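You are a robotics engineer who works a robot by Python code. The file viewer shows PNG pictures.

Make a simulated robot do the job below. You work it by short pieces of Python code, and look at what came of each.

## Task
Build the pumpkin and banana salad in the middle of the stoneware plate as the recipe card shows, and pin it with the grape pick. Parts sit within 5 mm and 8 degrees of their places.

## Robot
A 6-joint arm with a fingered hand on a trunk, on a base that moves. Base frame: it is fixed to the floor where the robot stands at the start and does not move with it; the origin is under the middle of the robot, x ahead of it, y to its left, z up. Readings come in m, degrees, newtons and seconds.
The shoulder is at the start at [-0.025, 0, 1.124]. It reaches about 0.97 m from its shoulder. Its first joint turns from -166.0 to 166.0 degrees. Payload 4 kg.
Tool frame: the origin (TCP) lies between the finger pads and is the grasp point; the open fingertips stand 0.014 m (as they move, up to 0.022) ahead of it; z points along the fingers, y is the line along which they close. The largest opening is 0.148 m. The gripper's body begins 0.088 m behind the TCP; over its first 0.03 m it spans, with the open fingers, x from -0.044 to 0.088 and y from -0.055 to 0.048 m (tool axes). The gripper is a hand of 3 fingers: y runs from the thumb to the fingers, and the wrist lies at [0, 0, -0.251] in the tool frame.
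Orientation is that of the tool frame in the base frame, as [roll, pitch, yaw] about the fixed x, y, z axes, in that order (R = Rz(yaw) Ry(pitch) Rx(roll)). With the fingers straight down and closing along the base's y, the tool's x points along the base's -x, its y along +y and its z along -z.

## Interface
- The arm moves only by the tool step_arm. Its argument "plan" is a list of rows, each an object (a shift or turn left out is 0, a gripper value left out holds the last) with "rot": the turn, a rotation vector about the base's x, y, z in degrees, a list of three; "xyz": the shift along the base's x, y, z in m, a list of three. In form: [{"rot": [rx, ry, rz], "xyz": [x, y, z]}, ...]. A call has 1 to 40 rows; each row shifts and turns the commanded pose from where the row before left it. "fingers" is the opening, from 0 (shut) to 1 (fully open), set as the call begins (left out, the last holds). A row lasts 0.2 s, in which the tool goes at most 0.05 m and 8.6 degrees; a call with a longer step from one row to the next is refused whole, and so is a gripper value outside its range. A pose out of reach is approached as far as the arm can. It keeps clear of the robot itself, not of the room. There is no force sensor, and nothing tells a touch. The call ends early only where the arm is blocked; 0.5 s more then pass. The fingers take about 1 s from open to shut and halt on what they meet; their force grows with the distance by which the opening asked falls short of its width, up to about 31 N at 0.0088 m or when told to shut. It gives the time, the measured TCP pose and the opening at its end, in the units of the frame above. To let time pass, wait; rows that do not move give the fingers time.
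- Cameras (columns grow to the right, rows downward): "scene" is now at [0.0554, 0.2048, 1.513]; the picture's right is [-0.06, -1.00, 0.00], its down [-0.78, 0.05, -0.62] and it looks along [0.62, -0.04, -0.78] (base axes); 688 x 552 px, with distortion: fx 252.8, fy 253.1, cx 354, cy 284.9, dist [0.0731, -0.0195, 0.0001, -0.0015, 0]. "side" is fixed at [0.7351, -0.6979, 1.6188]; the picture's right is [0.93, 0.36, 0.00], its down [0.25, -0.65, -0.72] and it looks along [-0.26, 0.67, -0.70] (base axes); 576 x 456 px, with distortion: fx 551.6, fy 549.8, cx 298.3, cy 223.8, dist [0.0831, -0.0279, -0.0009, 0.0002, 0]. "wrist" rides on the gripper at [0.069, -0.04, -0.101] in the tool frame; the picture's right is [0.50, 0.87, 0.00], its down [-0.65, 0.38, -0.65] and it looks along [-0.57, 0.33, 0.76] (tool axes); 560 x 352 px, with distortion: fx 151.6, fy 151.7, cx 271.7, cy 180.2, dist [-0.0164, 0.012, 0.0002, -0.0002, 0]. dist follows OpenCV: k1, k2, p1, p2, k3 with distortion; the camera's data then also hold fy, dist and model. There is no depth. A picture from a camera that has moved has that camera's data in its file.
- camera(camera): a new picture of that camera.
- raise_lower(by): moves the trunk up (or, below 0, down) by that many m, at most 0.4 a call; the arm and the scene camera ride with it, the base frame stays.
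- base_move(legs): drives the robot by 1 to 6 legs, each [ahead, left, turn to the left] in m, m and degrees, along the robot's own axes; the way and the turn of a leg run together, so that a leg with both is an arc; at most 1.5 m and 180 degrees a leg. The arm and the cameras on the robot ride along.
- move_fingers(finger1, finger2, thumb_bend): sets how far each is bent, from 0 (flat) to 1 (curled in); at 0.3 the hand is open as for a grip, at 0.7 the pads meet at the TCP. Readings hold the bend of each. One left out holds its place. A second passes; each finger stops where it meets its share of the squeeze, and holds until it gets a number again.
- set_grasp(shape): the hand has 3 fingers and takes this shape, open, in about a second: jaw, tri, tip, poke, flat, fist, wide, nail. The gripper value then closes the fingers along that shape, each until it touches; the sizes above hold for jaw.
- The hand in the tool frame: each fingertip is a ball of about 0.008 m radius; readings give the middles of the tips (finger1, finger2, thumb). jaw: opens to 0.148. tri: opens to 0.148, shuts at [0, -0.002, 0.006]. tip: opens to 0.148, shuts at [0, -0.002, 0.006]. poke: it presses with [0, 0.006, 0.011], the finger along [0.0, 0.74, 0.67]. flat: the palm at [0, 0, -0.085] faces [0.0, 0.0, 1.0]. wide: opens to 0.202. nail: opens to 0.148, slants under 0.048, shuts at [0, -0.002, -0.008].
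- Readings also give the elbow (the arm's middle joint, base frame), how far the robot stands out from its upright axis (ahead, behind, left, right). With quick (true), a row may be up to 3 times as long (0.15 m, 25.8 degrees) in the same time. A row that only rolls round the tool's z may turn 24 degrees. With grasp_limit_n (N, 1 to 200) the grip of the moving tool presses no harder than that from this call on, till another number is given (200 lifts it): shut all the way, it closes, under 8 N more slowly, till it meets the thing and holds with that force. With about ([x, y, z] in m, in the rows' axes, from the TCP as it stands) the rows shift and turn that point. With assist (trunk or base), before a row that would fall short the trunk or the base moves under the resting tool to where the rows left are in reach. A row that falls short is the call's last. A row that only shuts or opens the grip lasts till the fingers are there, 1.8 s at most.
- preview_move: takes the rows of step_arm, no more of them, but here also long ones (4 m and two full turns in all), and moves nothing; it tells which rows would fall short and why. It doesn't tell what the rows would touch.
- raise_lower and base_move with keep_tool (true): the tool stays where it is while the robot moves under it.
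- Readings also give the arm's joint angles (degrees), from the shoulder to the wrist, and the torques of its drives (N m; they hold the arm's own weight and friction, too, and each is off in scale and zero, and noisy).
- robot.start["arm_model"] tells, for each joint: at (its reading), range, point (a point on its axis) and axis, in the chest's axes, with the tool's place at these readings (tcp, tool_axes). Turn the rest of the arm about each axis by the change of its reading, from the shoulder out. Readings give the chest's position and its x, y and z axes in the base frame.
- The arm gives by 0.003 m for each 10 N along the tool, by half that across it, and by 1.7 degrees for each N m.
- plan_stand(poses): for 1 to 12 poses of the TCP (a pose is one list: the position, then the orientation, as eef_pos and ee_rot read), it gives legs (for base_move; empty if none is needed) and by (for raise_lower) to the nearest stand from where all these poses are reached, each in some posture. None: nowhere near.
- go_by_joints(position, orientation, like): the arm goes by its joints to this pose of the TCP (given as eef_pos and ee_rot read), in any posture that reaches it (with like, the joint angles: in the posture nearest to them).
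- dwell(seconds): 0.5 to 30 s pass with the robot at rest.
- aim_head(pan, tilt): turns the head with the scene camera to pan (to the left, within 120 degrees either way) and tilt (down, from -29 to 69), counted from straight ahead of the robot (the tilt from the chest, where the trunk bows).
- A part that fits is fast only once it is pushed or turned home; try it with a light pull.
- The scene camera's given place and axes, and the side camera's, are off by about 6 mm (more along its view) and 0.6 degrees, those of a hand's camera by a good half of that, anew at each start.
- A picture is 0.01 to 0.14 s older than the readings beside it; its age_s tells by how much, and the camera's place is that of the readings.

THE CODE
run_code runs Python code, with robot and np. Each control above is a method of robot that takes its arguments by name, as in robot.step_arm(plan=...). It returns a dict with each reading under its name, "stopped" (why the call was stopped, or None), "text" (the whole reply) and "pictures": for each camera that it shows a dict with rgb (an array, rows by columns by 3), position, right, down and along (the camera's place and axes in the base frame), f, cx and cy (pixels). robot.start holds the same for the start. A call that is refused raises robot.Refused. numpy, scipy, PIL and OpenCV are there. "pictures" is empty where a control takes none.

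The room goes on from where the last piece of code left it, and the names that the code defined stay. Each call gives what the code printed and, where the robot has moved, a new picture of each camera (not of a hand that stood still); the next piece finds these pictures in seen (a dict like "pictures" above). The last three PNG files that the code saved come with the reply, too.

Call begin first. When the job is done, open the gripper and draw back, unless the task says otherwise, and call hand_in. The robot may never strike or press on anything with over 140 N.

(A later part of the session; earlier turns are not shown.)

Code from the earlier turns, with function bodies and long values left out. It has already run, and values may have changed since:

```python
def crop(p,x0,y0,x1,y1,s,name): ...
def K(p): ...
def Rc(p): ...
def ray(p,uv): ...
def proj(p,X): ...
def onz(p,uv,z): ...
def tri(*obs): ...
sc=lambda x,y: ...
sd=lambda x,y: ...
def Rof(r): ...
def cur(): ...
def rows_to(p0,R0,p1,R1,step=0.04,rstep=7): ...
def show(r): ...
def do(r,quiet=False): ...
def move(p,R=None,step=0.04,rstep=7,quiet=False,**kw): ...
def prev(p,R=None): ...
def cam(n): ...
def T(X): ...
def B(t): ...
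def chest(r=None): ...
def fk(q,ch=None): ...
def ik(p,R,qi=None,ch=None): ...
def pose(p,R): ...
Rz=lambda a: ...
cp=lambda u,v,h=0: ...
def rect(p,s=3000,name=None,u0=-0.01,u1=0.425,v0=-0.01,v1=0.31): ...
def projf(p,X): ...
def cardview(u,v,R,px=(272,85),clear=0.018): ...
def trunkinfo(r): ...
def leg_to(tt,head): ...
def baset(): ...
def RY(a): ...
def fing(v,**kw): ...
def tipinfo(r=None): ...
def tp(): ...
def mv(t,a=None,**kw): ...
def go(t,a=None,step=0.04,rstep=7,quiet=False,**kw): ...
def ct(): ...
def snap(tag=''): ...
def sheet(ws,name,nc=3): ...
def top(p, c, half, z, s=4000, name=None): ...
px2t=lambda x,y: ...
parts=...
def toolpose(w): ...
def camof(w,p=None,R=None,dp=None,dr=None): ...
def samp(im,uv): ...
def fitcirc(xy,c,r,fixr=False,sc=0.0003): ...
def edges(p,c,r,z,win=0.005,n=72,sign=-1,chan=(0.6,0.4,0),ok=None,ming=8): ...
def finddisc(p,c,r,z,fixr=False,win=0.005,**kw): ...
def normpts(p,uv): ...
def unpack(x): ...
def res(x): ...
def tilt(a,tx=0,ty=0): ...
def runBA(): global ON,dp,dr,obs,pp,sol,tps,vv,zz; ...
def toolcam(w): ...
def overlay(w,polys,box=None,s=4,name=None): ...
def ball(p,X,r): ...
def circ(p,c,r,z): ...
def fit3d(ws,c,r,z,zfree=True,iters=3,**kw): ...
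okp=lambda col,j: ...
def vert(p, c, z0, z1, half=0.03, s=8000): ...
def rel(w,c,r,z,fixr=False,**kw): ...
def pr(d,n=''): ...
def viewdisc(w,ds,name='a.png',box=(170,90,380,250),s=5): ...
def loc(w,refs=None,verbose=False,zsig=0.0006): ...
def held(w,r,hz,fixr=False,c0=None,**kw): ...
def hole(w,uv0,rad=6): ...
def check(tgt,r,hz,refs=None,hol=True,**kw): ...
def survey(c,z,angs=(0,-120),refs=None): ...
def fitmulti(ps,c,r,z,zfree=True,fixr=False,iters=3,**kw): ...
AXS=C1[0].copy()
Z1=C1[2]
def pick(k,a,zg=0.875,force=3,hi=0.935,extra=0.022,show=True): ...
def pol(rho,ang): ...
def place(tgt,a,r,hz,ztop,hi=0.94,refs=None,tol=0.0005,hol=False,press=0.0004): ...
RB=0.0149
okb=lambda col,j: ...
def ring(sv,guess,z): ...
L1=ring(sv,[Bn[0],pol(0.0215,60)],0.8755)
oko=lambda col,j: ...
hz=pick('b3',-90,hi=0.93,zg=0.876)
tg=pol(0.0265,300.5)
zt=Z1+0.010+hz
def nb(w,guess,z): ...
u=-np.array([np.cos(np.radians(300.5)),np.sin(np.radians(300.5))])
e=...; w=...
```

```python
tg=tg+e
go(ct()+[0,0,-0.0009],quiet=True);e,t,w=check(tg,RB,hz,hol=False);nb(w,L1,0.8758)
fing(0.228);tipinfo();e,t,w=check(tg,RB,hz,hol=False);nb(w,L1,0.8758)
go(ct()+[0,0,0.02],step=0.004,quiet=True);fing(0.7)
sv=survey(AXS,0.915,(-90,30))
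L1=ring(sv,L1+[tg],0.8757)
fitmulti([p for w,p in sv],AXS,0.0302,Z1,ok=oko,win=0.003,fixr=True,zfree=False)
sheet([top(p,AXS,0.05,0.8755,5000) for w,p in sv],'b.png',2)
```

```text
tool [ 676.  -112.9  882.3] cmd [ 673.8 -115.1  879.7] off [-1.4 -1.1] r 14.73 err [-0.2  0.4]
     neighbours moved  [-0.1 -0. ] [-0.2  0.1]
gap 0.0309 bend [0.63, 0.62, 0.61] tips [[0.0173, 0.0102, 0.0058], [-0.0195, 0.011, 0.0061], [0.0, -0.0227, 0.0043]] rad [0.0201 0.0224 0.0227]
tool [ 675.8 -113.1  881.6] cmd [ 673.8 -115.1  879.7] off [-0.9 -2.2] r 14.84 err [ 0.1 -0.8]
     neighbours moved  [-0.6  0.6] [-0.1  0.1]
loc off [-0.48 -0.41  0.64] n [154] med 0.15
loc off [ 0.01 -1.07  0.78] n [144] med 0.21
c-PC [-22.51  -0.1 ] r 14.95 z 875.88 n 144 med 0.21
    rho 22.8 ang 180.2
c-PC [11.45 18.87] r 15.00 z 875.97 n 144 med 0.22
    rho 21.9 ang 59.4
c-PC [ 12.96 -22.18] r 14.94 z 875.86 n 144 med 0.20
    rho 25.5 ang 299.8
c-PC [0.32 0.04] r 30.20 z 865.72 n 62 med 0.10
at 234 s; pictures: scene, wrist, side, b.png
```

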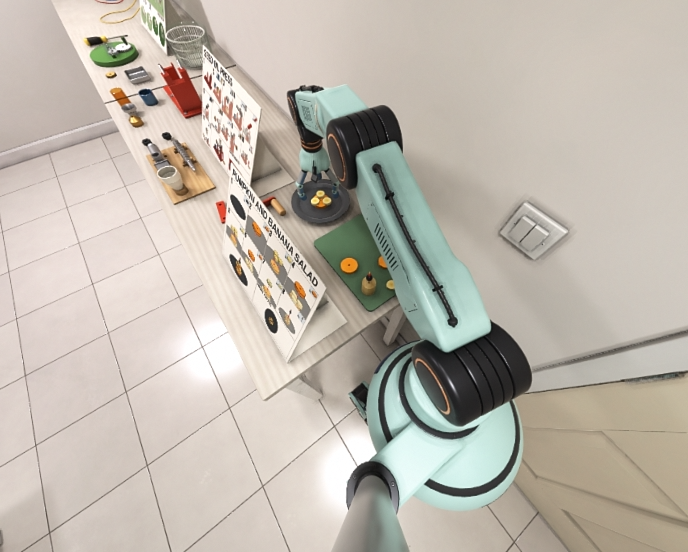

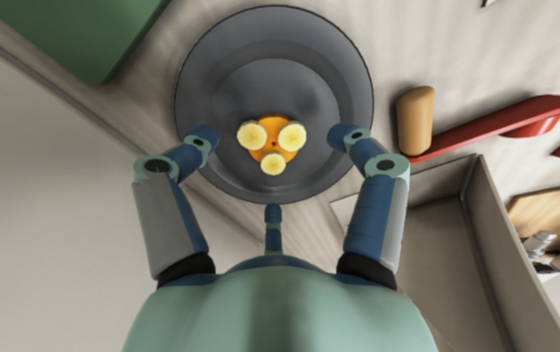

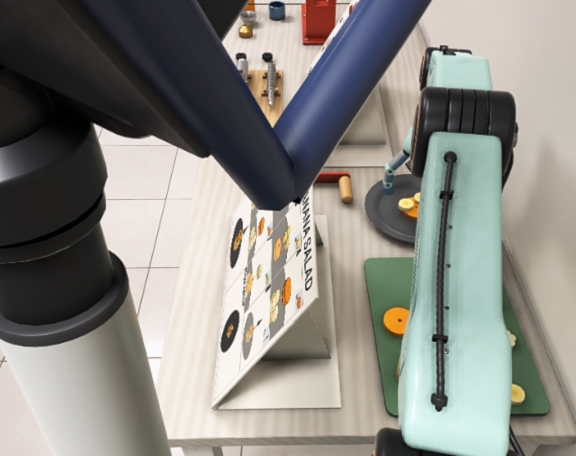

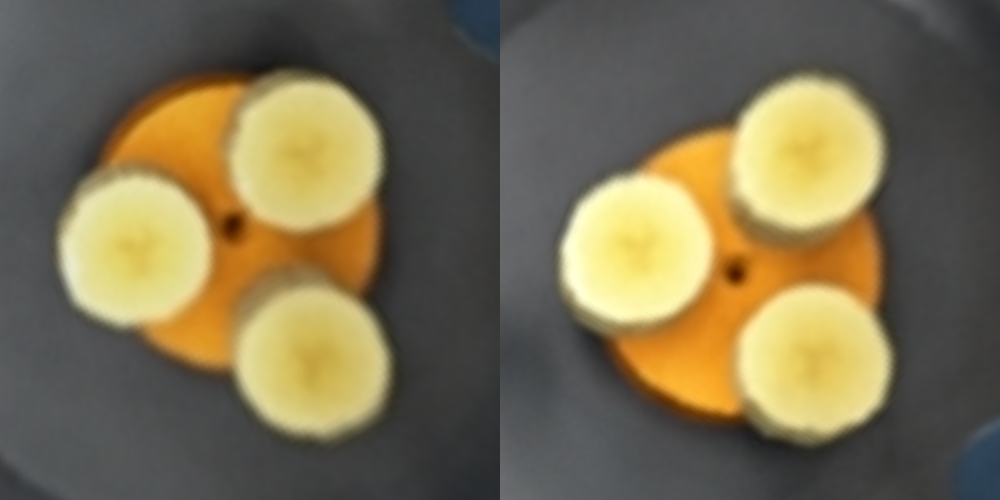

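```python
def center(tgt,z,refs=None,n=2,tol=0.0005):
    for i in range(n+1):
        w=snap();p,t=loc(w,refs);e=t-np.r_[tgt,z]
        if np.linalg.norm(e)<tol or i==n: break
        go(ct()-e*(1 if i==0 else 0.8),step=0.004,quiet=True)
    print('centred, err',np.round(e*1000,1));return w
def ring1(w,L,z):
    p,t=loc(w);out=[];s=''
    for g in L:
        d=finddisc(p,g,RB,z,fixr=True,chan=(0,0.6,0.4),ok=okb,win=0.004)
        if d is None: out.append(g);s+=' | none';continue
        v=(d['c']-AXS)*1000;s+=' | rho %.1f ang %.1f (n%d)'%(np.hypot(*v),np.degrees(np.arctan2(v[1],v[0]))%360,d['n']);out.append(d['c'])
    print(s);return out
fing(0.64)
go(np.r_[ct()[:2],0.895],30,step=0.01,quiet=True);w=center(AXS,0.894,n=1);tipinfo()
go(ct()+[0,0,-0.0145],step=0.005,quiet=True);w=center(AXS,0.8795);L1=ring1(w,L1,0.8758)
for g in (0.084,0.079,0.075):
    fing(g/0.148);tipinfo();w=snap();L1=ring1(w,L1,0.8758)
viewdisc(w,[]);
```

```text
centred, err [ 0.3  0.3 -0.4]
gap 0.0943 bend [0.45, 0.45, 0.45] tips [[0.0481, 0.0278, 0.0059], [-0.0475, 0.028, 0.0058], [-0.0005, -0.0554, 0.0058]] rad [0.0556 0.0551 0.0554]
centred, err [ 0.1 -0.1  0.3]
 | rho 22.5 ang 180.0 (n70) | rho 22.3 ang 58.9 (n66) | rho 25.6 ang 300.3 (n64)
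gap 0.0809 bend [0.48, 0.48, 0.48] tips [[0.0414, 0.0242, 0.0057], [-0.042, 0.0242, 0.0061], [-0.0005, -0.0492, 0.0066]] rad [0.048  0.0485 0.0492]
 | rho 22.5 ang 180.0 (n67) | rho 22.3 ang 59.0 (n67) | rho 25.6 ang 300.2 (n60)
gap 0.0784 bend [0.49, 0.49, 0.49] tips [[0.0415, 0.0229, 0.0063], [-0.0412, 0.0241, 0.0055], [0.0001, -0.047, 0.0065]] rad [0.0474 0.0477 0.047 ]
 | rho 21.0 ang 180.1 (n68) | rho 22.3 ang 58.9 (n67) | rho 23.4 ang 300.0 (n64)
gap 0.0738 bend [0.5, 0.5, 0.5] tips [[0.039, 0.0215, 0.0056], [-0.0389, 0.022, 0.0059], [0.0003, -0.0448, 0.0062]] rad [0.0445 0.0447 0.0448]
 | rho 20.0 ang 180.0 (n67) | rho 21.4 ang 58.7 (n66) | rho 21.8 ang 299.7 (n60)
at 240 s; pictures: scene, wrist, side, a.png
```

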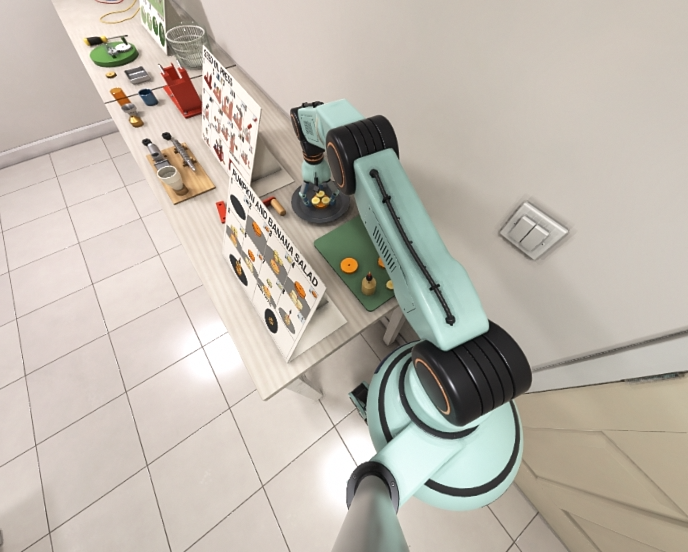

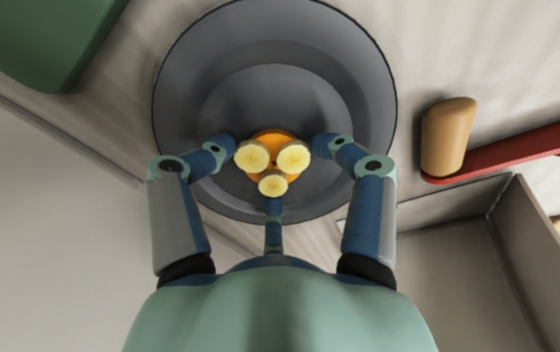

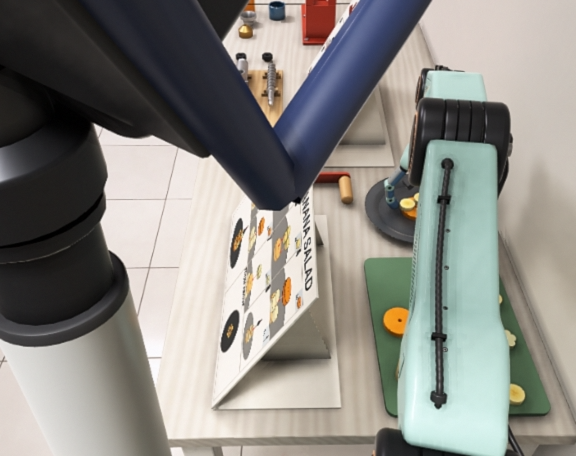

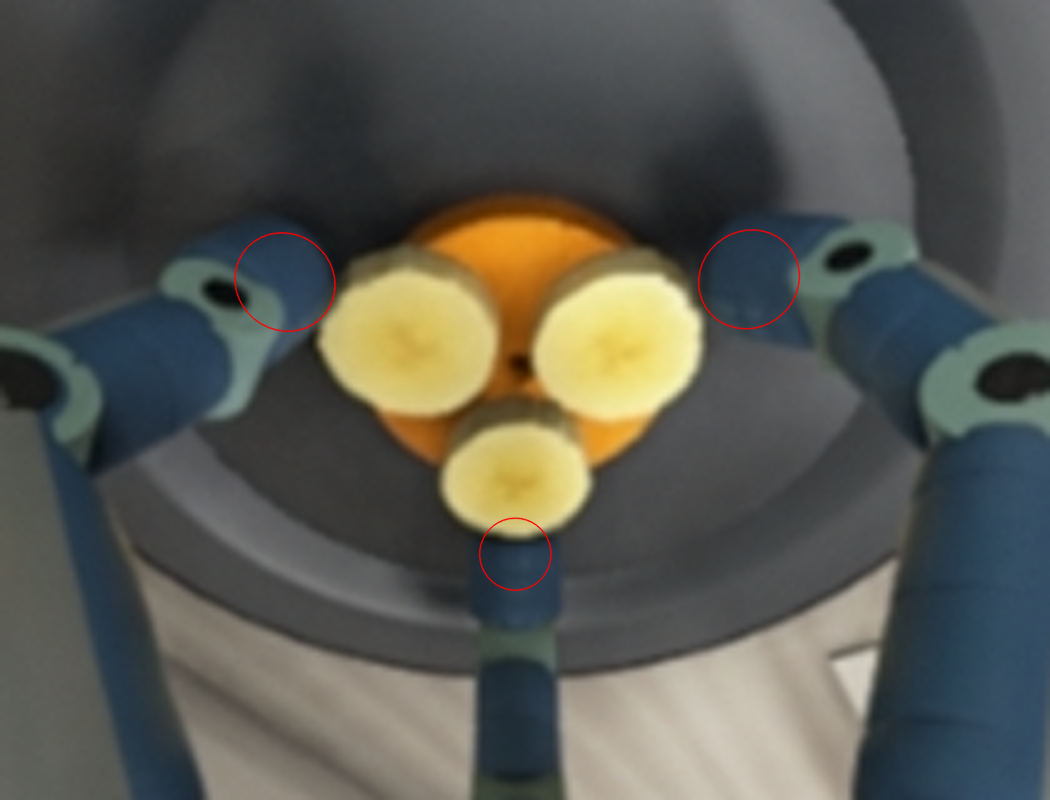

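```python
go(ct()+[-0.001,0.0002,0],quiet=True);w=snap();L1=ring1(w,L1,0.8758)
fing(0.0719/0.148);tipinfo();w=snap();L1=ring1(w,L1,0.8758)
fing(0.62)
go(ct()+[0,0,0.03],step=0.008,quiet=True)
sv=survey(AXS,0.915,(30,-90))
L1=ring(sv,L1,0.8757)
fitmulti([p for w,p in sv],AXS,0.0302,Z1,ok=oko,win=0.003,fixr=True,zfree=False)
sheet([top(p,AXS,0.05,0.8755,5000) for w,p in sv],'b.png',2)
```

```text
| rho 19.9 ang 180.4 (n70) | rho 21.4 ang 58.7 (n67) | rho 21.9 ang 299.8 (n60)
gap 0.071 bend [0.51, 0.51, 0.5] tips [[0.0375, 0.022, 0.0065], [-0.0373, 0.0207, 0.0058], [0.0006, -0.044, 0.0054]] rad [0.0435 0.0427 0.044 ]
 | rho 18.6 ang 180.3 (n71) | rho 19.1 ang 58.5 (n68) | rho 18.9 ang 299.1 (n63)
loc off [-0.29 -1.99 -0.26] n [143] med 0.19
loc off [ 0.54 -0.72  1.73] n [152] med 0.19
c-PC [-18.57  -0.11] r 14.98 z 875.74 n 144 med 0.29
    rho 18.9 ang 180.3
c-PC [10.03 16.11] r 15.00 z 875.90 n 144 med 0.20
    rho 18.8 ang 58.9
c-PC [  9.31 -16.59] r 14.94 z 875.73 n 144 med 0.20
    rho 18.9 ang 298.6
c-PC [ 0.23 -0.04] r 30.20 z 865.72 n 61 med 0.10
at 247 s; pictures: scene, wrist, side, b.png
```

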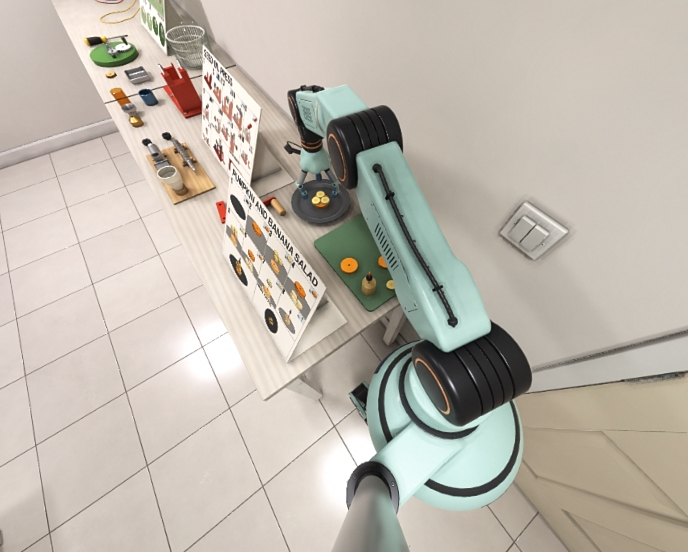

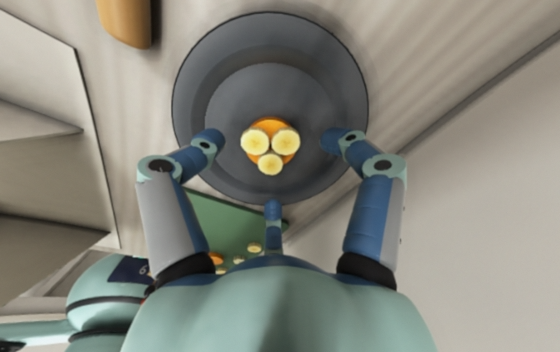

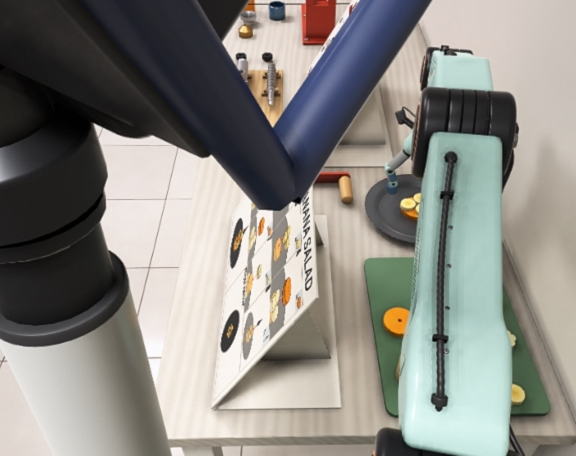

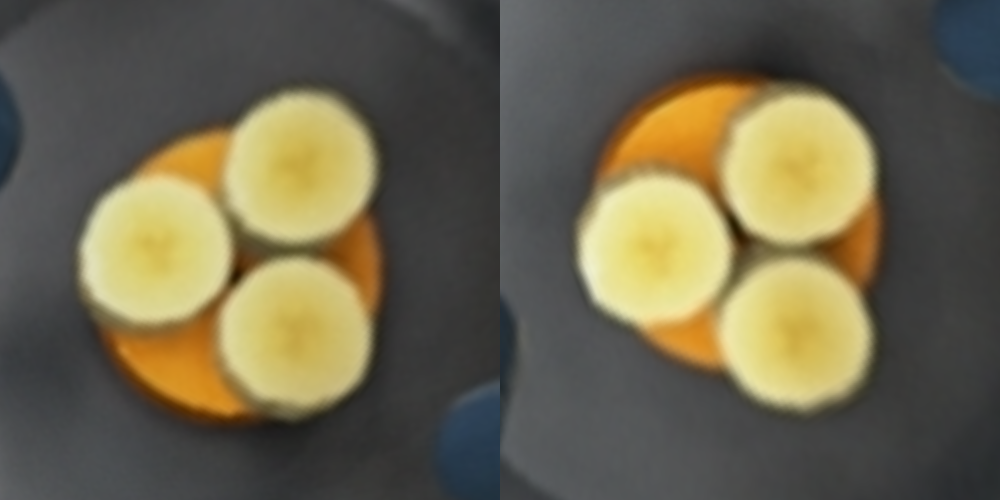

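```python
fing(0.5)
hz=pick('P2',-30,hi=0.935,zg=0.876,force=4)
R2=0.0265;ZL1=0.8758
e,t,w=place(AXS,-30,R2,hz,ZL1+0.010,hi=0.935,hol=True,tol=0.0004,press=0.0002)
viewdisc(w,[],'b.png');
```

```text
P2 c [ 589.6 -378.3] r 26.6 n 72 rms 0.15 off from tool [-1.7 -2.7] tool [ 591.3 -375.6  897.4] cmd [ 589.6 -377.5  897. ]
P2 c [ 588.5 -377.6] r 26.5 n 72 rms 0.18 off from tool [0.3 0.1] tool [ 588.2 -377.8  876.2] cmd [ 587.9 -380.1  876. ]
gap 0.0468 bend [0.57, 0.57, 0.57] tips [[0.0289, 0.0155, 0.0065], [-0.0286, 0.0155, 0.0055], [0.0004, -0.0312, 0.0054]] rad [0.0328 0.0325 0.0312]
P2 c [ 588.2 -377.5] r 26.5 n 58 rms 0.20 off from tool [-0.1  0.2] tool [ 588.3 -377.7  876.4] cmd [ 587.9 -380.1  876. ]
hz 0.00575103922272302 held off [-0.1153  0.0748] r 26.643095446019725 57 gap 0.047
tool [664.1 -91.6 908.6] cmd [662.5 -93.  907.6] off [0.3 0. ] r 26.71 err [1.9 1.4] hole px [273.44 168.45]
tool [662.  -92.9 902.9] cmd [660.6 -94.5 901.6] off [0.3 0. ] r 26.74 err [-0.2  0.1] hole px [273.42 168.48]
tool [662.7 -93.3 894.6] cmd [660.8 -94.5 893.2] off [0.2 0.1] r 26.81 err [ 0.4 -0.2] hole px [273.47 168.49]
tool [662.2 -93.  894.4] cmd [660.4 -94.4 893.2] off [0.2 0. ] r 26.83 err [-0.1  0.1] hole px [273.45 168.49]
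tool [662.1 -92.9 892.5] cmd [660.4 -94.4 890.2] off [0.3 0. ] r 26.89 err [-0.1  0.1] hole px [273.41 168.54]
wanted tool z 0.891551039222723
at 263 s; pictures: scene, wrist, side, a.png, b.png
```

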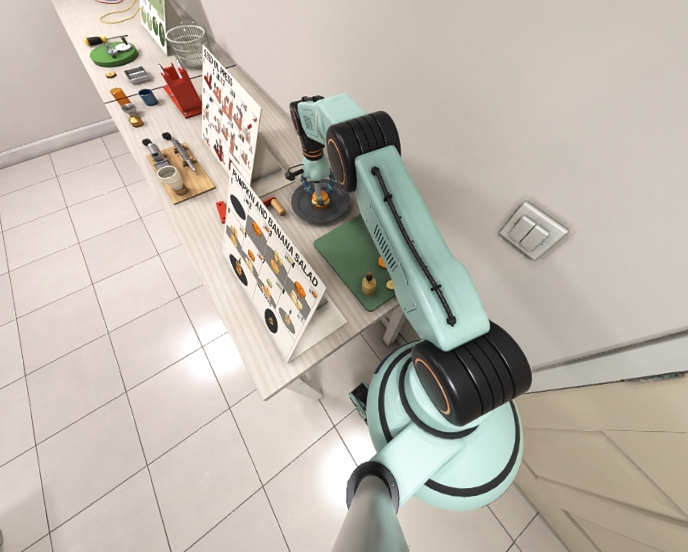

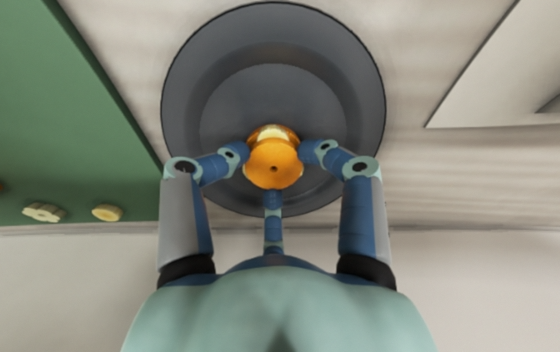

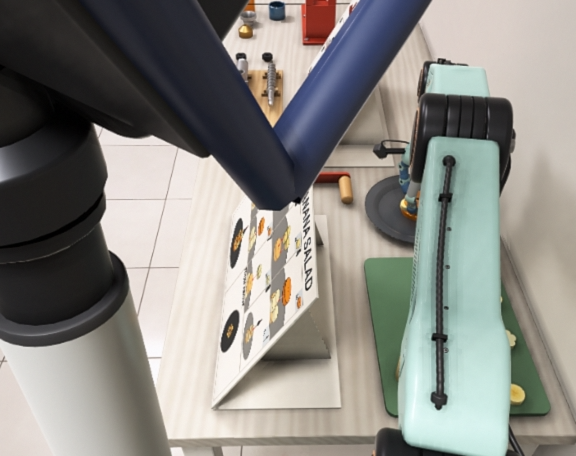

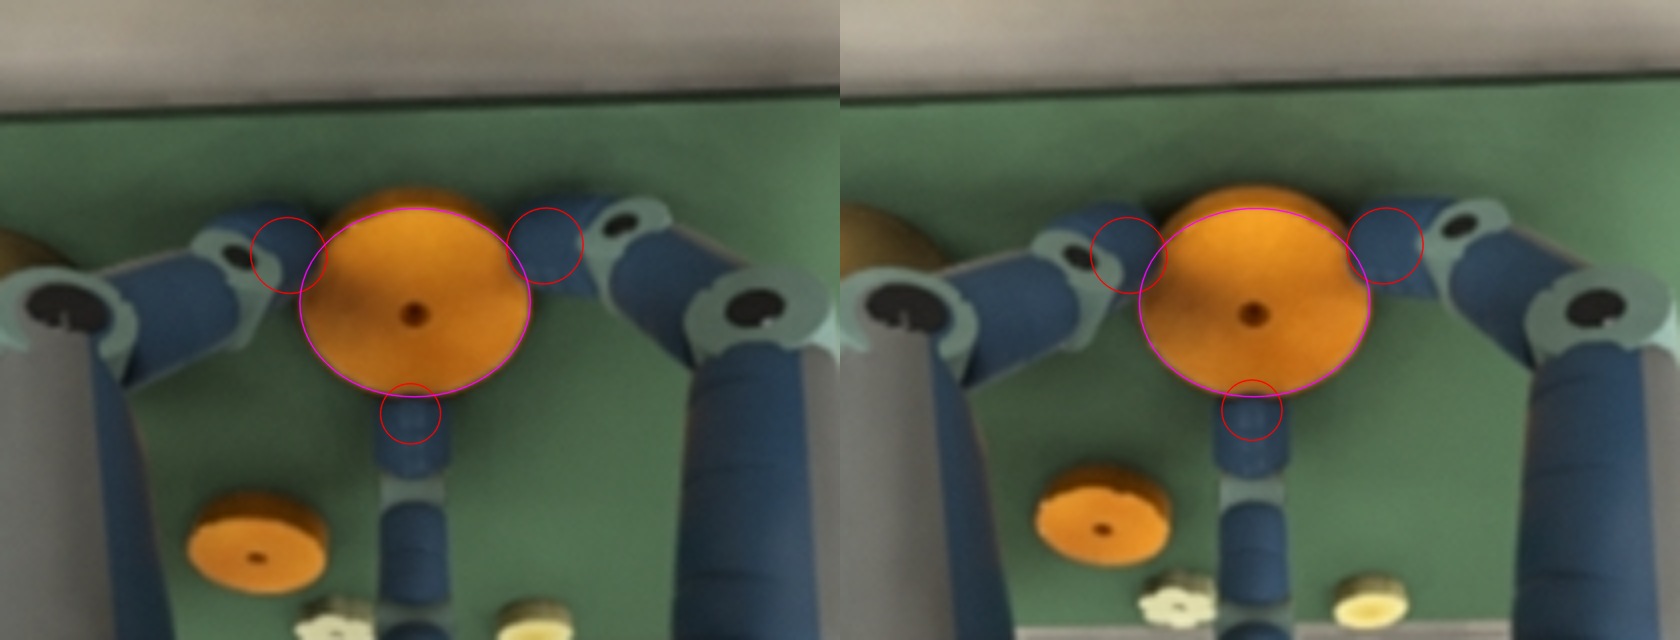

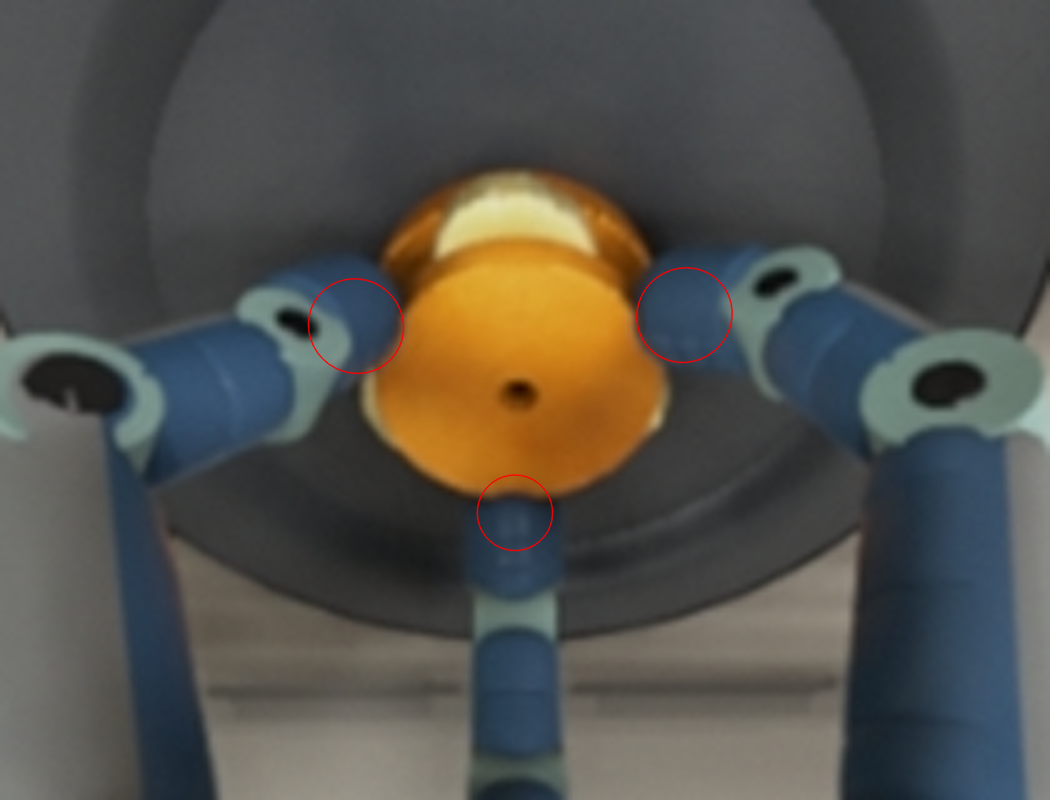

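```python
fing(0.47);e,t,w=check(AXS,R2,hz)
go(ct()+[0,0,0.03],step=0.008,quiet=True);fing(0.6)
def trihole(sv,X0,rad=6):
    ob=[(p,hole(w,proj(p,B(X0)),rad)) for w,p in sv];X,e=tri(*ob);X=T(X)
    print('hole - axis',np.round((X[:2]-AXS)*1000,2),'z %.2f'%(X[2]*1000),e);return X
sv=survey(AXS,0.92,(90,-30,-150))
H2=trihole(sv,np.r_[AXS,0.8858])
C2=fitmulti([p for w,p in sv],AXS,R2,0.8858,win=0.003,chan=(1,0,-0.8))
sheet([top(p,AXS,0.05,0.8858,5000) for w,p in sv],'b.png',3)
```

```text
tool [662.  -92.8 891.4] cmd [660.4 -94.4 890.2] off [1.2 0. ] r 27.07 err [0.7 0.2] hole px [273.5  169.37]
loc off [ 0.78 -1.04  1.35] n [154] med 0.19
loc off [-0.24 -1.1   0.87] n [144] med 0.17
loc off [ 1.14 -1.03  0.94] n [151] med 0.19
hole - axis [0.28 0.78] z 886.76 [0.1, 0.2, 0.1]
c-PC [0.16 0.6 ] r 26.88 z 886.17 n 213 med 0.30
at 278 s; pictures: scene, wrist, side, b.png
```

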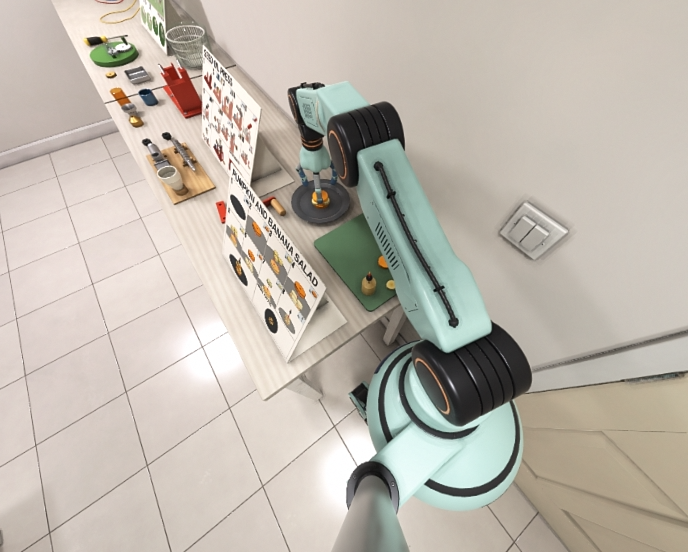

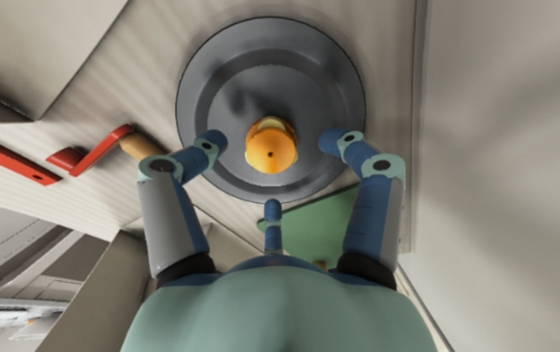

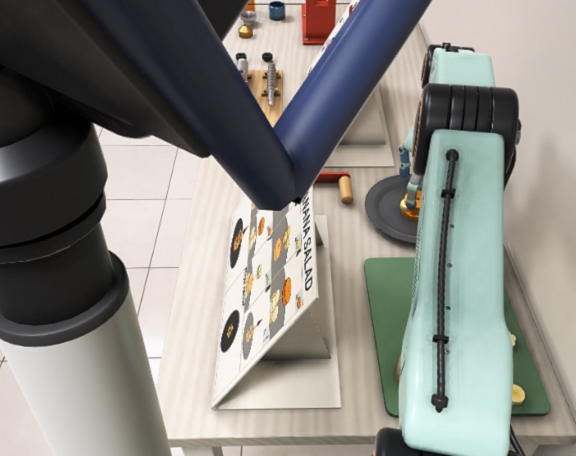

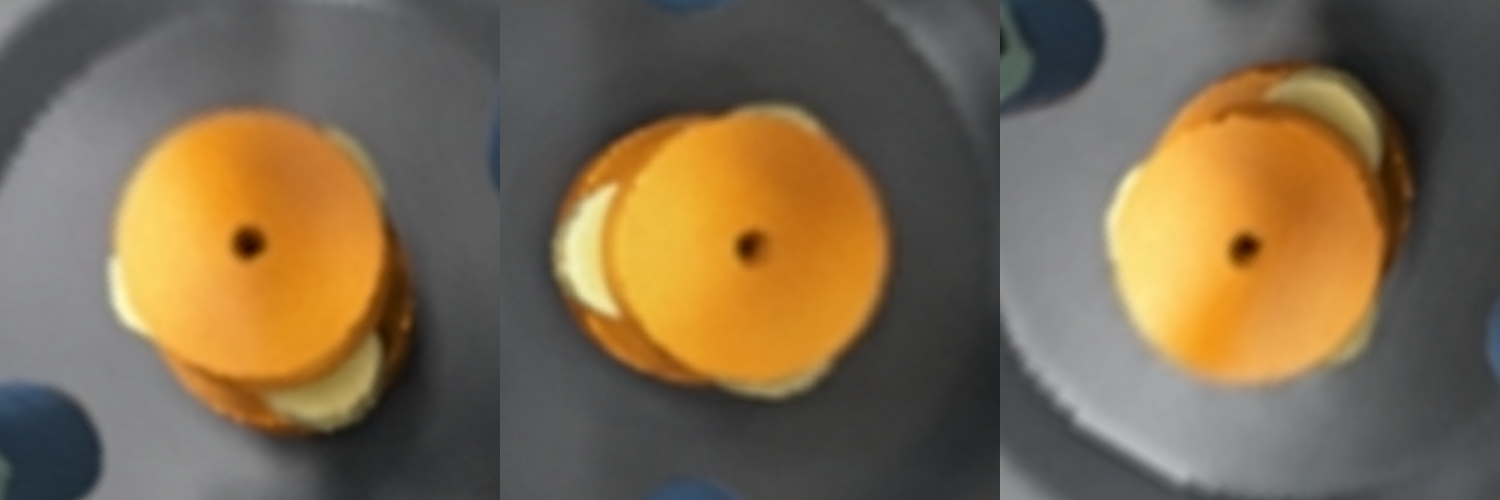

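```python
Z2=0.8866;AX1=AXS.copy();AXS=AX1+np.array([0.0001,0.0004])
go(np.r_[ct()[:2],0.945],-90,quiet=True,fingers=0.35)
hz=pick('b4',-90,hi=0.945,zg=0.876)
tg=pol(0.0213,125.5)
e,t,w=place(tg,-60,RB,hz,Z2+0.010,hi=0.945,press=-0.0003)
viewdisc(w,[],'b.png');
```

```text
b4 c [ 753.7 -327.2] r 14.7 n 72 rms 0.26 off from tool [-2.6 -1.5] tool [ 756.2 -325.7  898.7] cmd [ 754.  -327.7  897. ]
b4 c [ 753.6 -327.1] r 14.6 n 69 rms 0.28 off from tool [-0.2  0.9] tool [ 753.8 -328.   875.9] cmd [ 751.4 -329.2  876. ]
gap 0.0272 bend [0.63, 0.63, 0.62] tips [[0.0182, 0.011, 0.0062], [-0.0182, 0.0103, 0.0066], [0.0001, -0.0208, 0.0059]] rad [0.0213 0.0209 0.0208]
b4 c [ 753.2 -327.1] r 14.9 n 44 rms 0.27 off from tool [-0.7  0.8] tool [ 754.  -327.9  876.2] cmd [ 751.4 -329.2  876. ]
hz 0.006002522810892197 held off [-0.6188  0.8113] r 14.879905345884165 44 gap 0.0273
tool [652.3 -74.3 919.6] cmd [650.2 -75.3 918.6] off [-0.8  0.3] r 14.89 err [1.3 1.3]
tool [651.2 -76.  914.6] cmd [648.9 -76.6 912.6] off [-0.8  0.3] r 14.86 err [ 0.2 -0.5]
tool [650.6 -75.2 906. ] cmd [648.8 -76.2 903.6] off [-0.8  0.4] r 14.87 err [-0.5  0.4]
tool [651.3 -76.  904.9] cmd [649.2 -76.5 903.6] off [-0.8  0.6] r 14.88 err [ 0.2 -0.1]
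tool [651.5 -76.  903.9] cmd [649.2 -76.5 901.7] off [-0.7  0.5] r 14.79 err [ 0.6 -0.2]
wanted tool z 0.9026025228108923
at 293 s; pictures: scene, wrist, side, a.png, b.png
```

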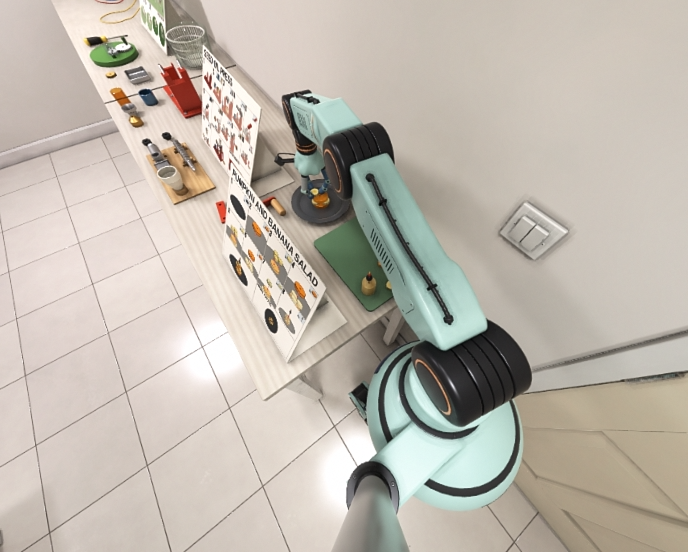

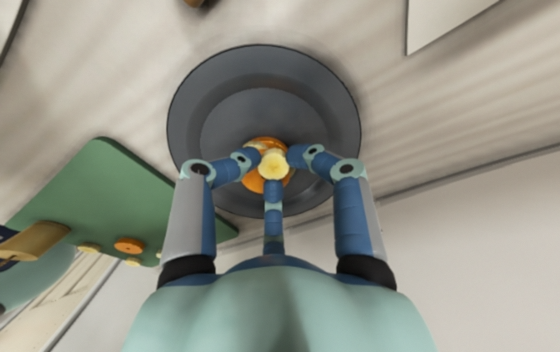

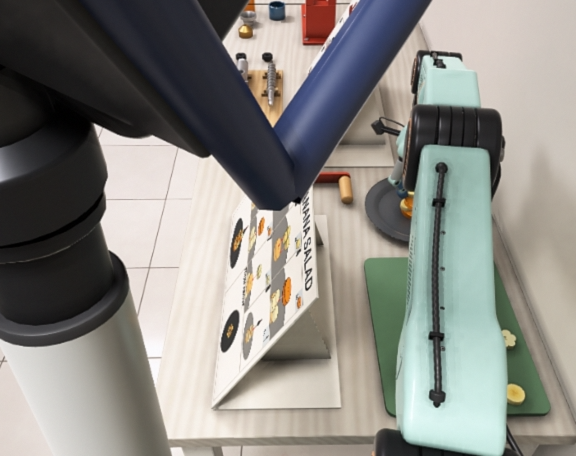

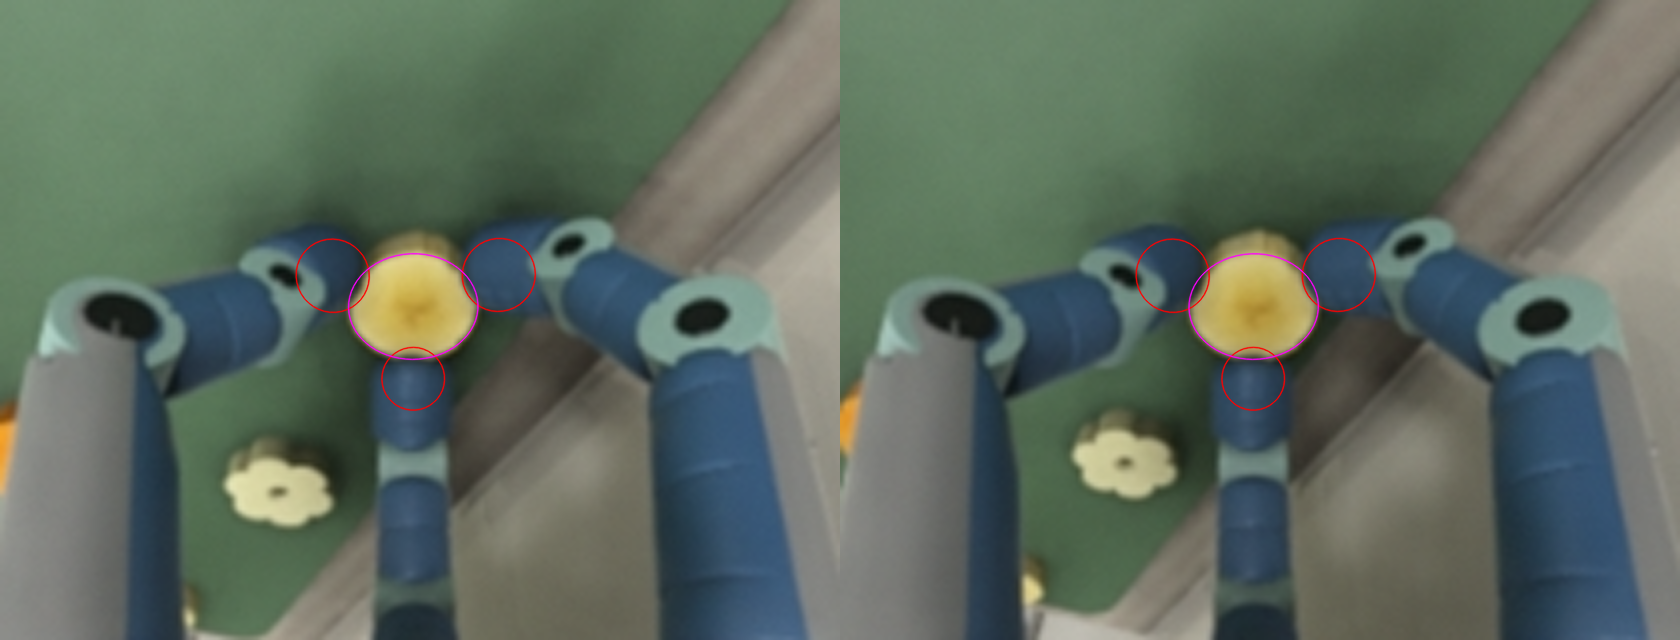

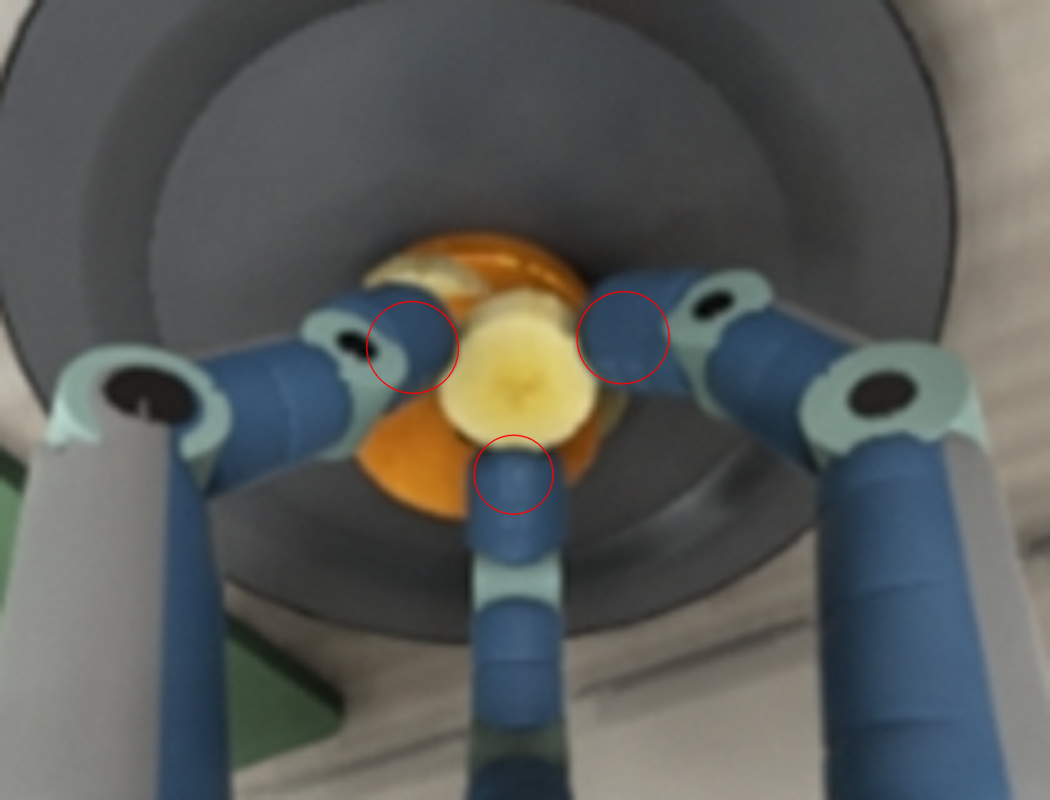

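```python
go(ct()+[0,0,-0.0007],quiet=True);e,t,w=check(tg,RB,hz,hol=False)
fing(0.26);e,t,w=check(tg,RB,hz,hol=False)
go(ct()+[0,0,0.02],step=0.005,quiet=True);fing(0.5)
sv=survey(AXS,0.93,(-60,60))
L2=ring(sv,[tg],0.8966)
sheet([top(p,AXS,0.05,0.8866,5000) for w,p in sv],'b.png',2)
```

```text
tool [651.5 -75.9 903.4] cmd [649.2 -76.5 901. ] off [-0.4  0.3] r 14.77 err [ 0.8 -0.3]
tool [651.4 -76.  902.7] cmd [649.2 -76.5 901. ] off [ 0.2 -0.1] r 14.80 err [ 1.4 -0.9]
loc off [ 1.3  -1.39  0.83] n [152] med 0.15
loc off [ 0.67 -1.13  0.61] n [152] med 0.17
c-PC [-10.79  17.26] r 14.89 z 896.63 n 144 med 0.21
    rho 20.2 ang 123.5
at 301 s; pictures: scene, wrist, side, b.png
```

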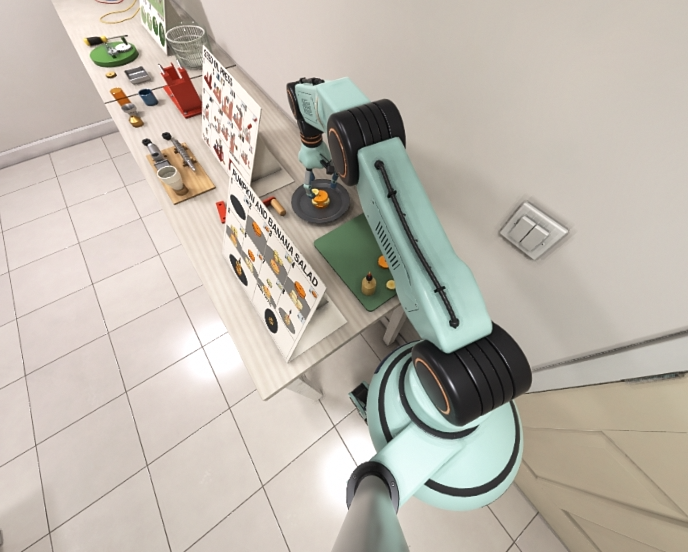

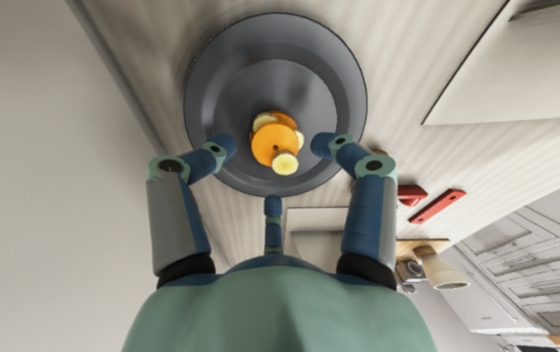

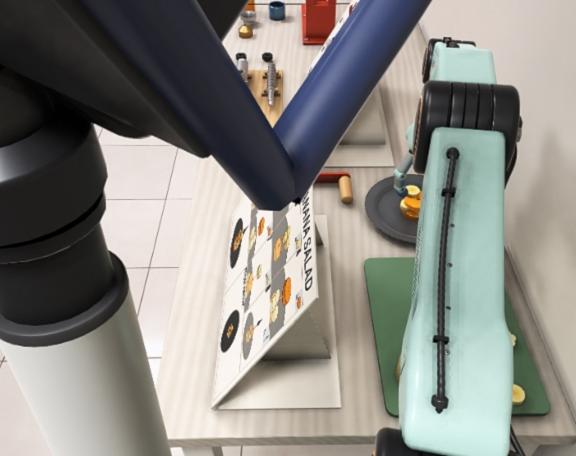

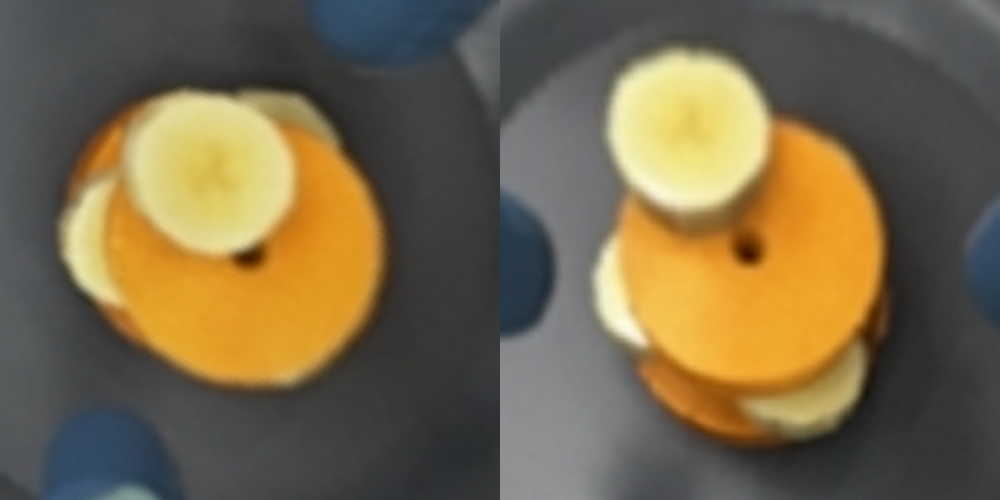

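```python
for k,a in (('b6',30),('b5',65)):
    for z in (0.945,0.875): print(k,z,ik(B(np.r_[parts[k][0],z]),RY(a),qi=[30,20,0,135,15,15,-60]))
go(np.r_[ct()[:2],0.95],30,quiet=True,fingers=0.35)
go([0.72,-0.40,0.95],30)
hz=pick('b6',30,hi=0.95,zg=0.876)
```

```text
b6 0.945 (array([ 38.5,  12.5,   0. , 137. ,   9. ,  25.9, -76.5]), 0.0)
b6 0.875 (array([ 37.7,  24.2,   0. , 137.6,  16.4,  13.7, -83.5]), 0.0)
b5 0.945 (array([ 25. ,   7.4,   0. , 144.7,   7. ,  22.4, -96.4]), 0.0)
b5 0.875 (array([  24.4,   20.9,    0. ,  145.4,   18.2,    8.4, -107.2]), 0.0)
t 305.0 cmd [ 0.72 -0.4   0.95] err mm [1.6 0.2 1.6] deg [ 0.05 -0.09 -0.3 ] q [27.3, 18.7, 0.0, 122.4, 5.2, 33.1, -61.3] gap 0.0512
b6 c [ 738.9 -506.2] r 14.6 n 65 rms 0.27 off from tool [-1.9 -3.7] tool [ 740.8 -502.5  897.4] cmd [ 739.  -504.4  897. ]
b6 c [ 740.2 -505.3] r 14.7 n 65 rms 0.25 off from tool [0.3 1.4] tool [ 739.9 -506.7  877.4] cmd [ 737.1 -508.1  876. ]
gap 0.0261 bend [0.63, 0.63, 0.63] tips [[0.0177, 0.0106, 0.0057], [-0.0189, 0.0111, 0.0061], [-0.0002, -0.0214, 0.0061]] rad [0.0206 0.0219 0.0214]
b6 c [ 740.9 -505.9] r 14.7 n 47 rms 0.25 off from tool [1.1 0.8] tool [ 739.9 -506.6  877.3] cmd [ 737.1 -508.1  876. ]
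hz 0.007142249754847119 held off [0.9347 0.8748] r 14.699333181275358 48 gap 0.0269
at 311 s; pictures: scene, wrist, side, a.png
```

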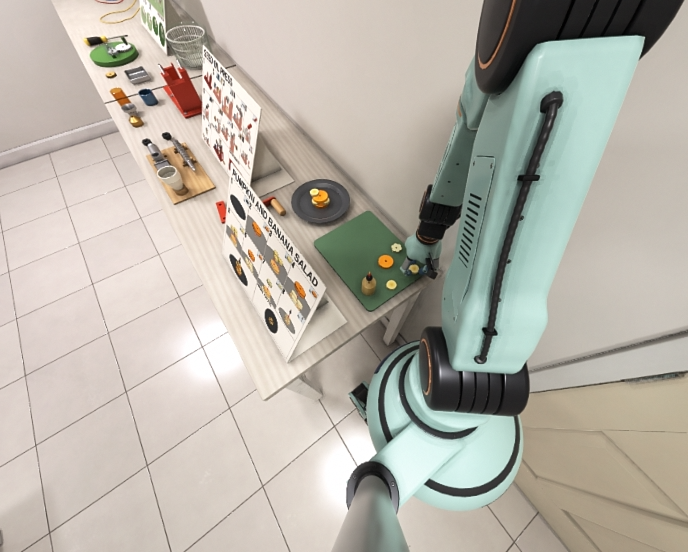

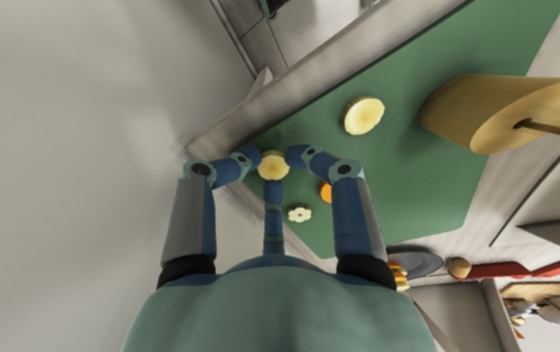

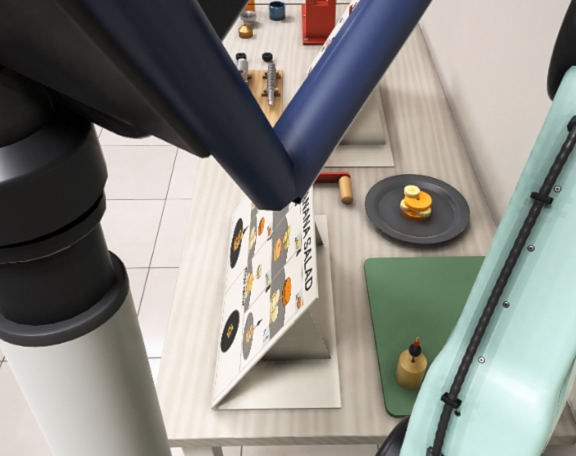

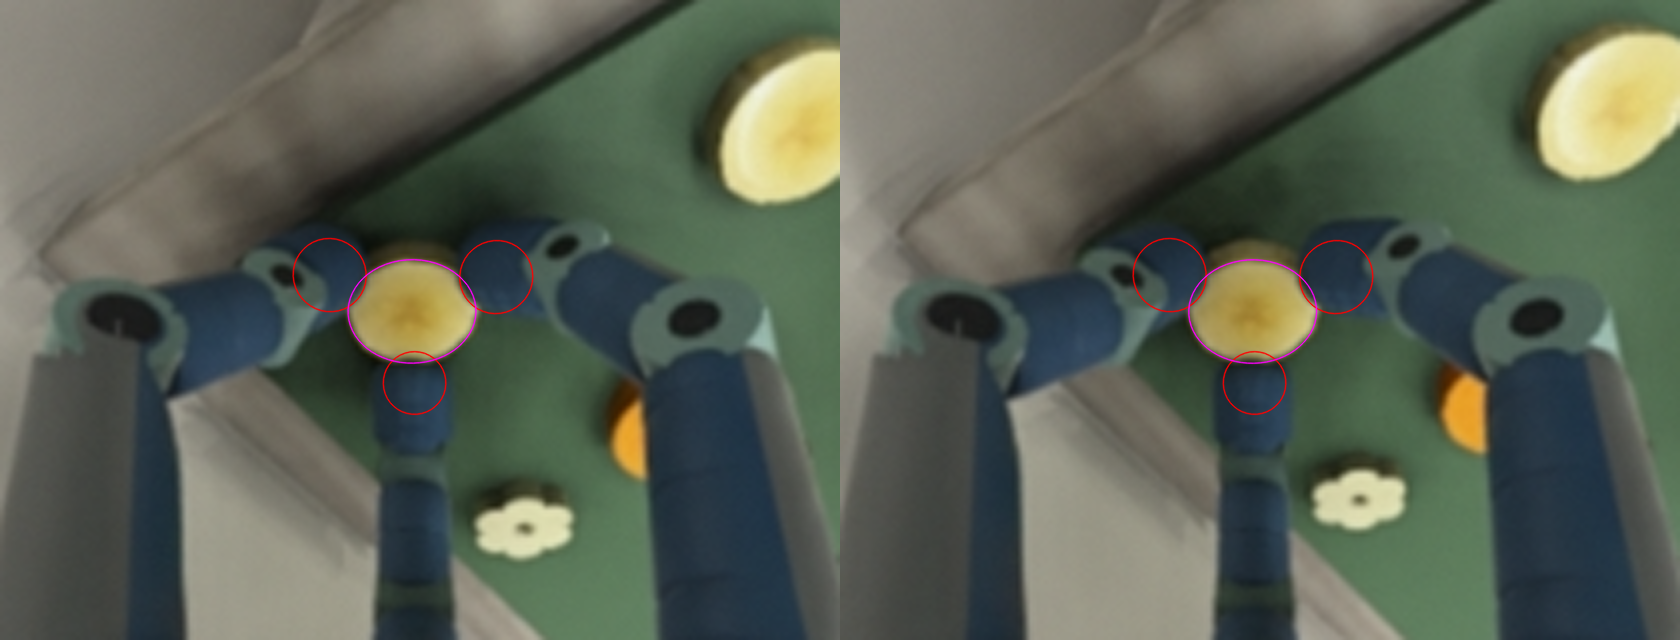

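```python
go(np.r_[ct()[:2],0.95],step=0.015,quiet=True);go([0.72,-0.35,0.95],step=0.025,quiet=True)
tg=AXS+np.array([-0.0138,-0.0171])
e,t,w=place(tg,0,RB,hz,Z2+0.010,hi=0.945,press=0.0)
viewdisc(w,[],'b.png');
```

```text
tool [ 650.3 -108.6  921.2] cmd [ 648.8 -109.7  919.7] off [ 1. -0.] r 14.59 err [2.6 1.1]
tool [ 648.  -109.7  915.1] cmd [ 646.2 -110.8  913.7] off [1.4 0.1] r 14.48 err [0.6 0.1]
tool [ 647.1 -110.3  907.4] cmd [ 645.7 -110.9  905.4] off [1.4 0.3] r 14.56 err [-0.3 -0.3]
tool [ 647.3 -110.2  904.1] cmd [ 645.7 -110.9  901.7] off [1.5 0.3] r 14.80 err [-0.1 -0.2]
wanted tool z 0.9037422497548472
at 320 s; pictures: scene, wrist, side, b.png
```

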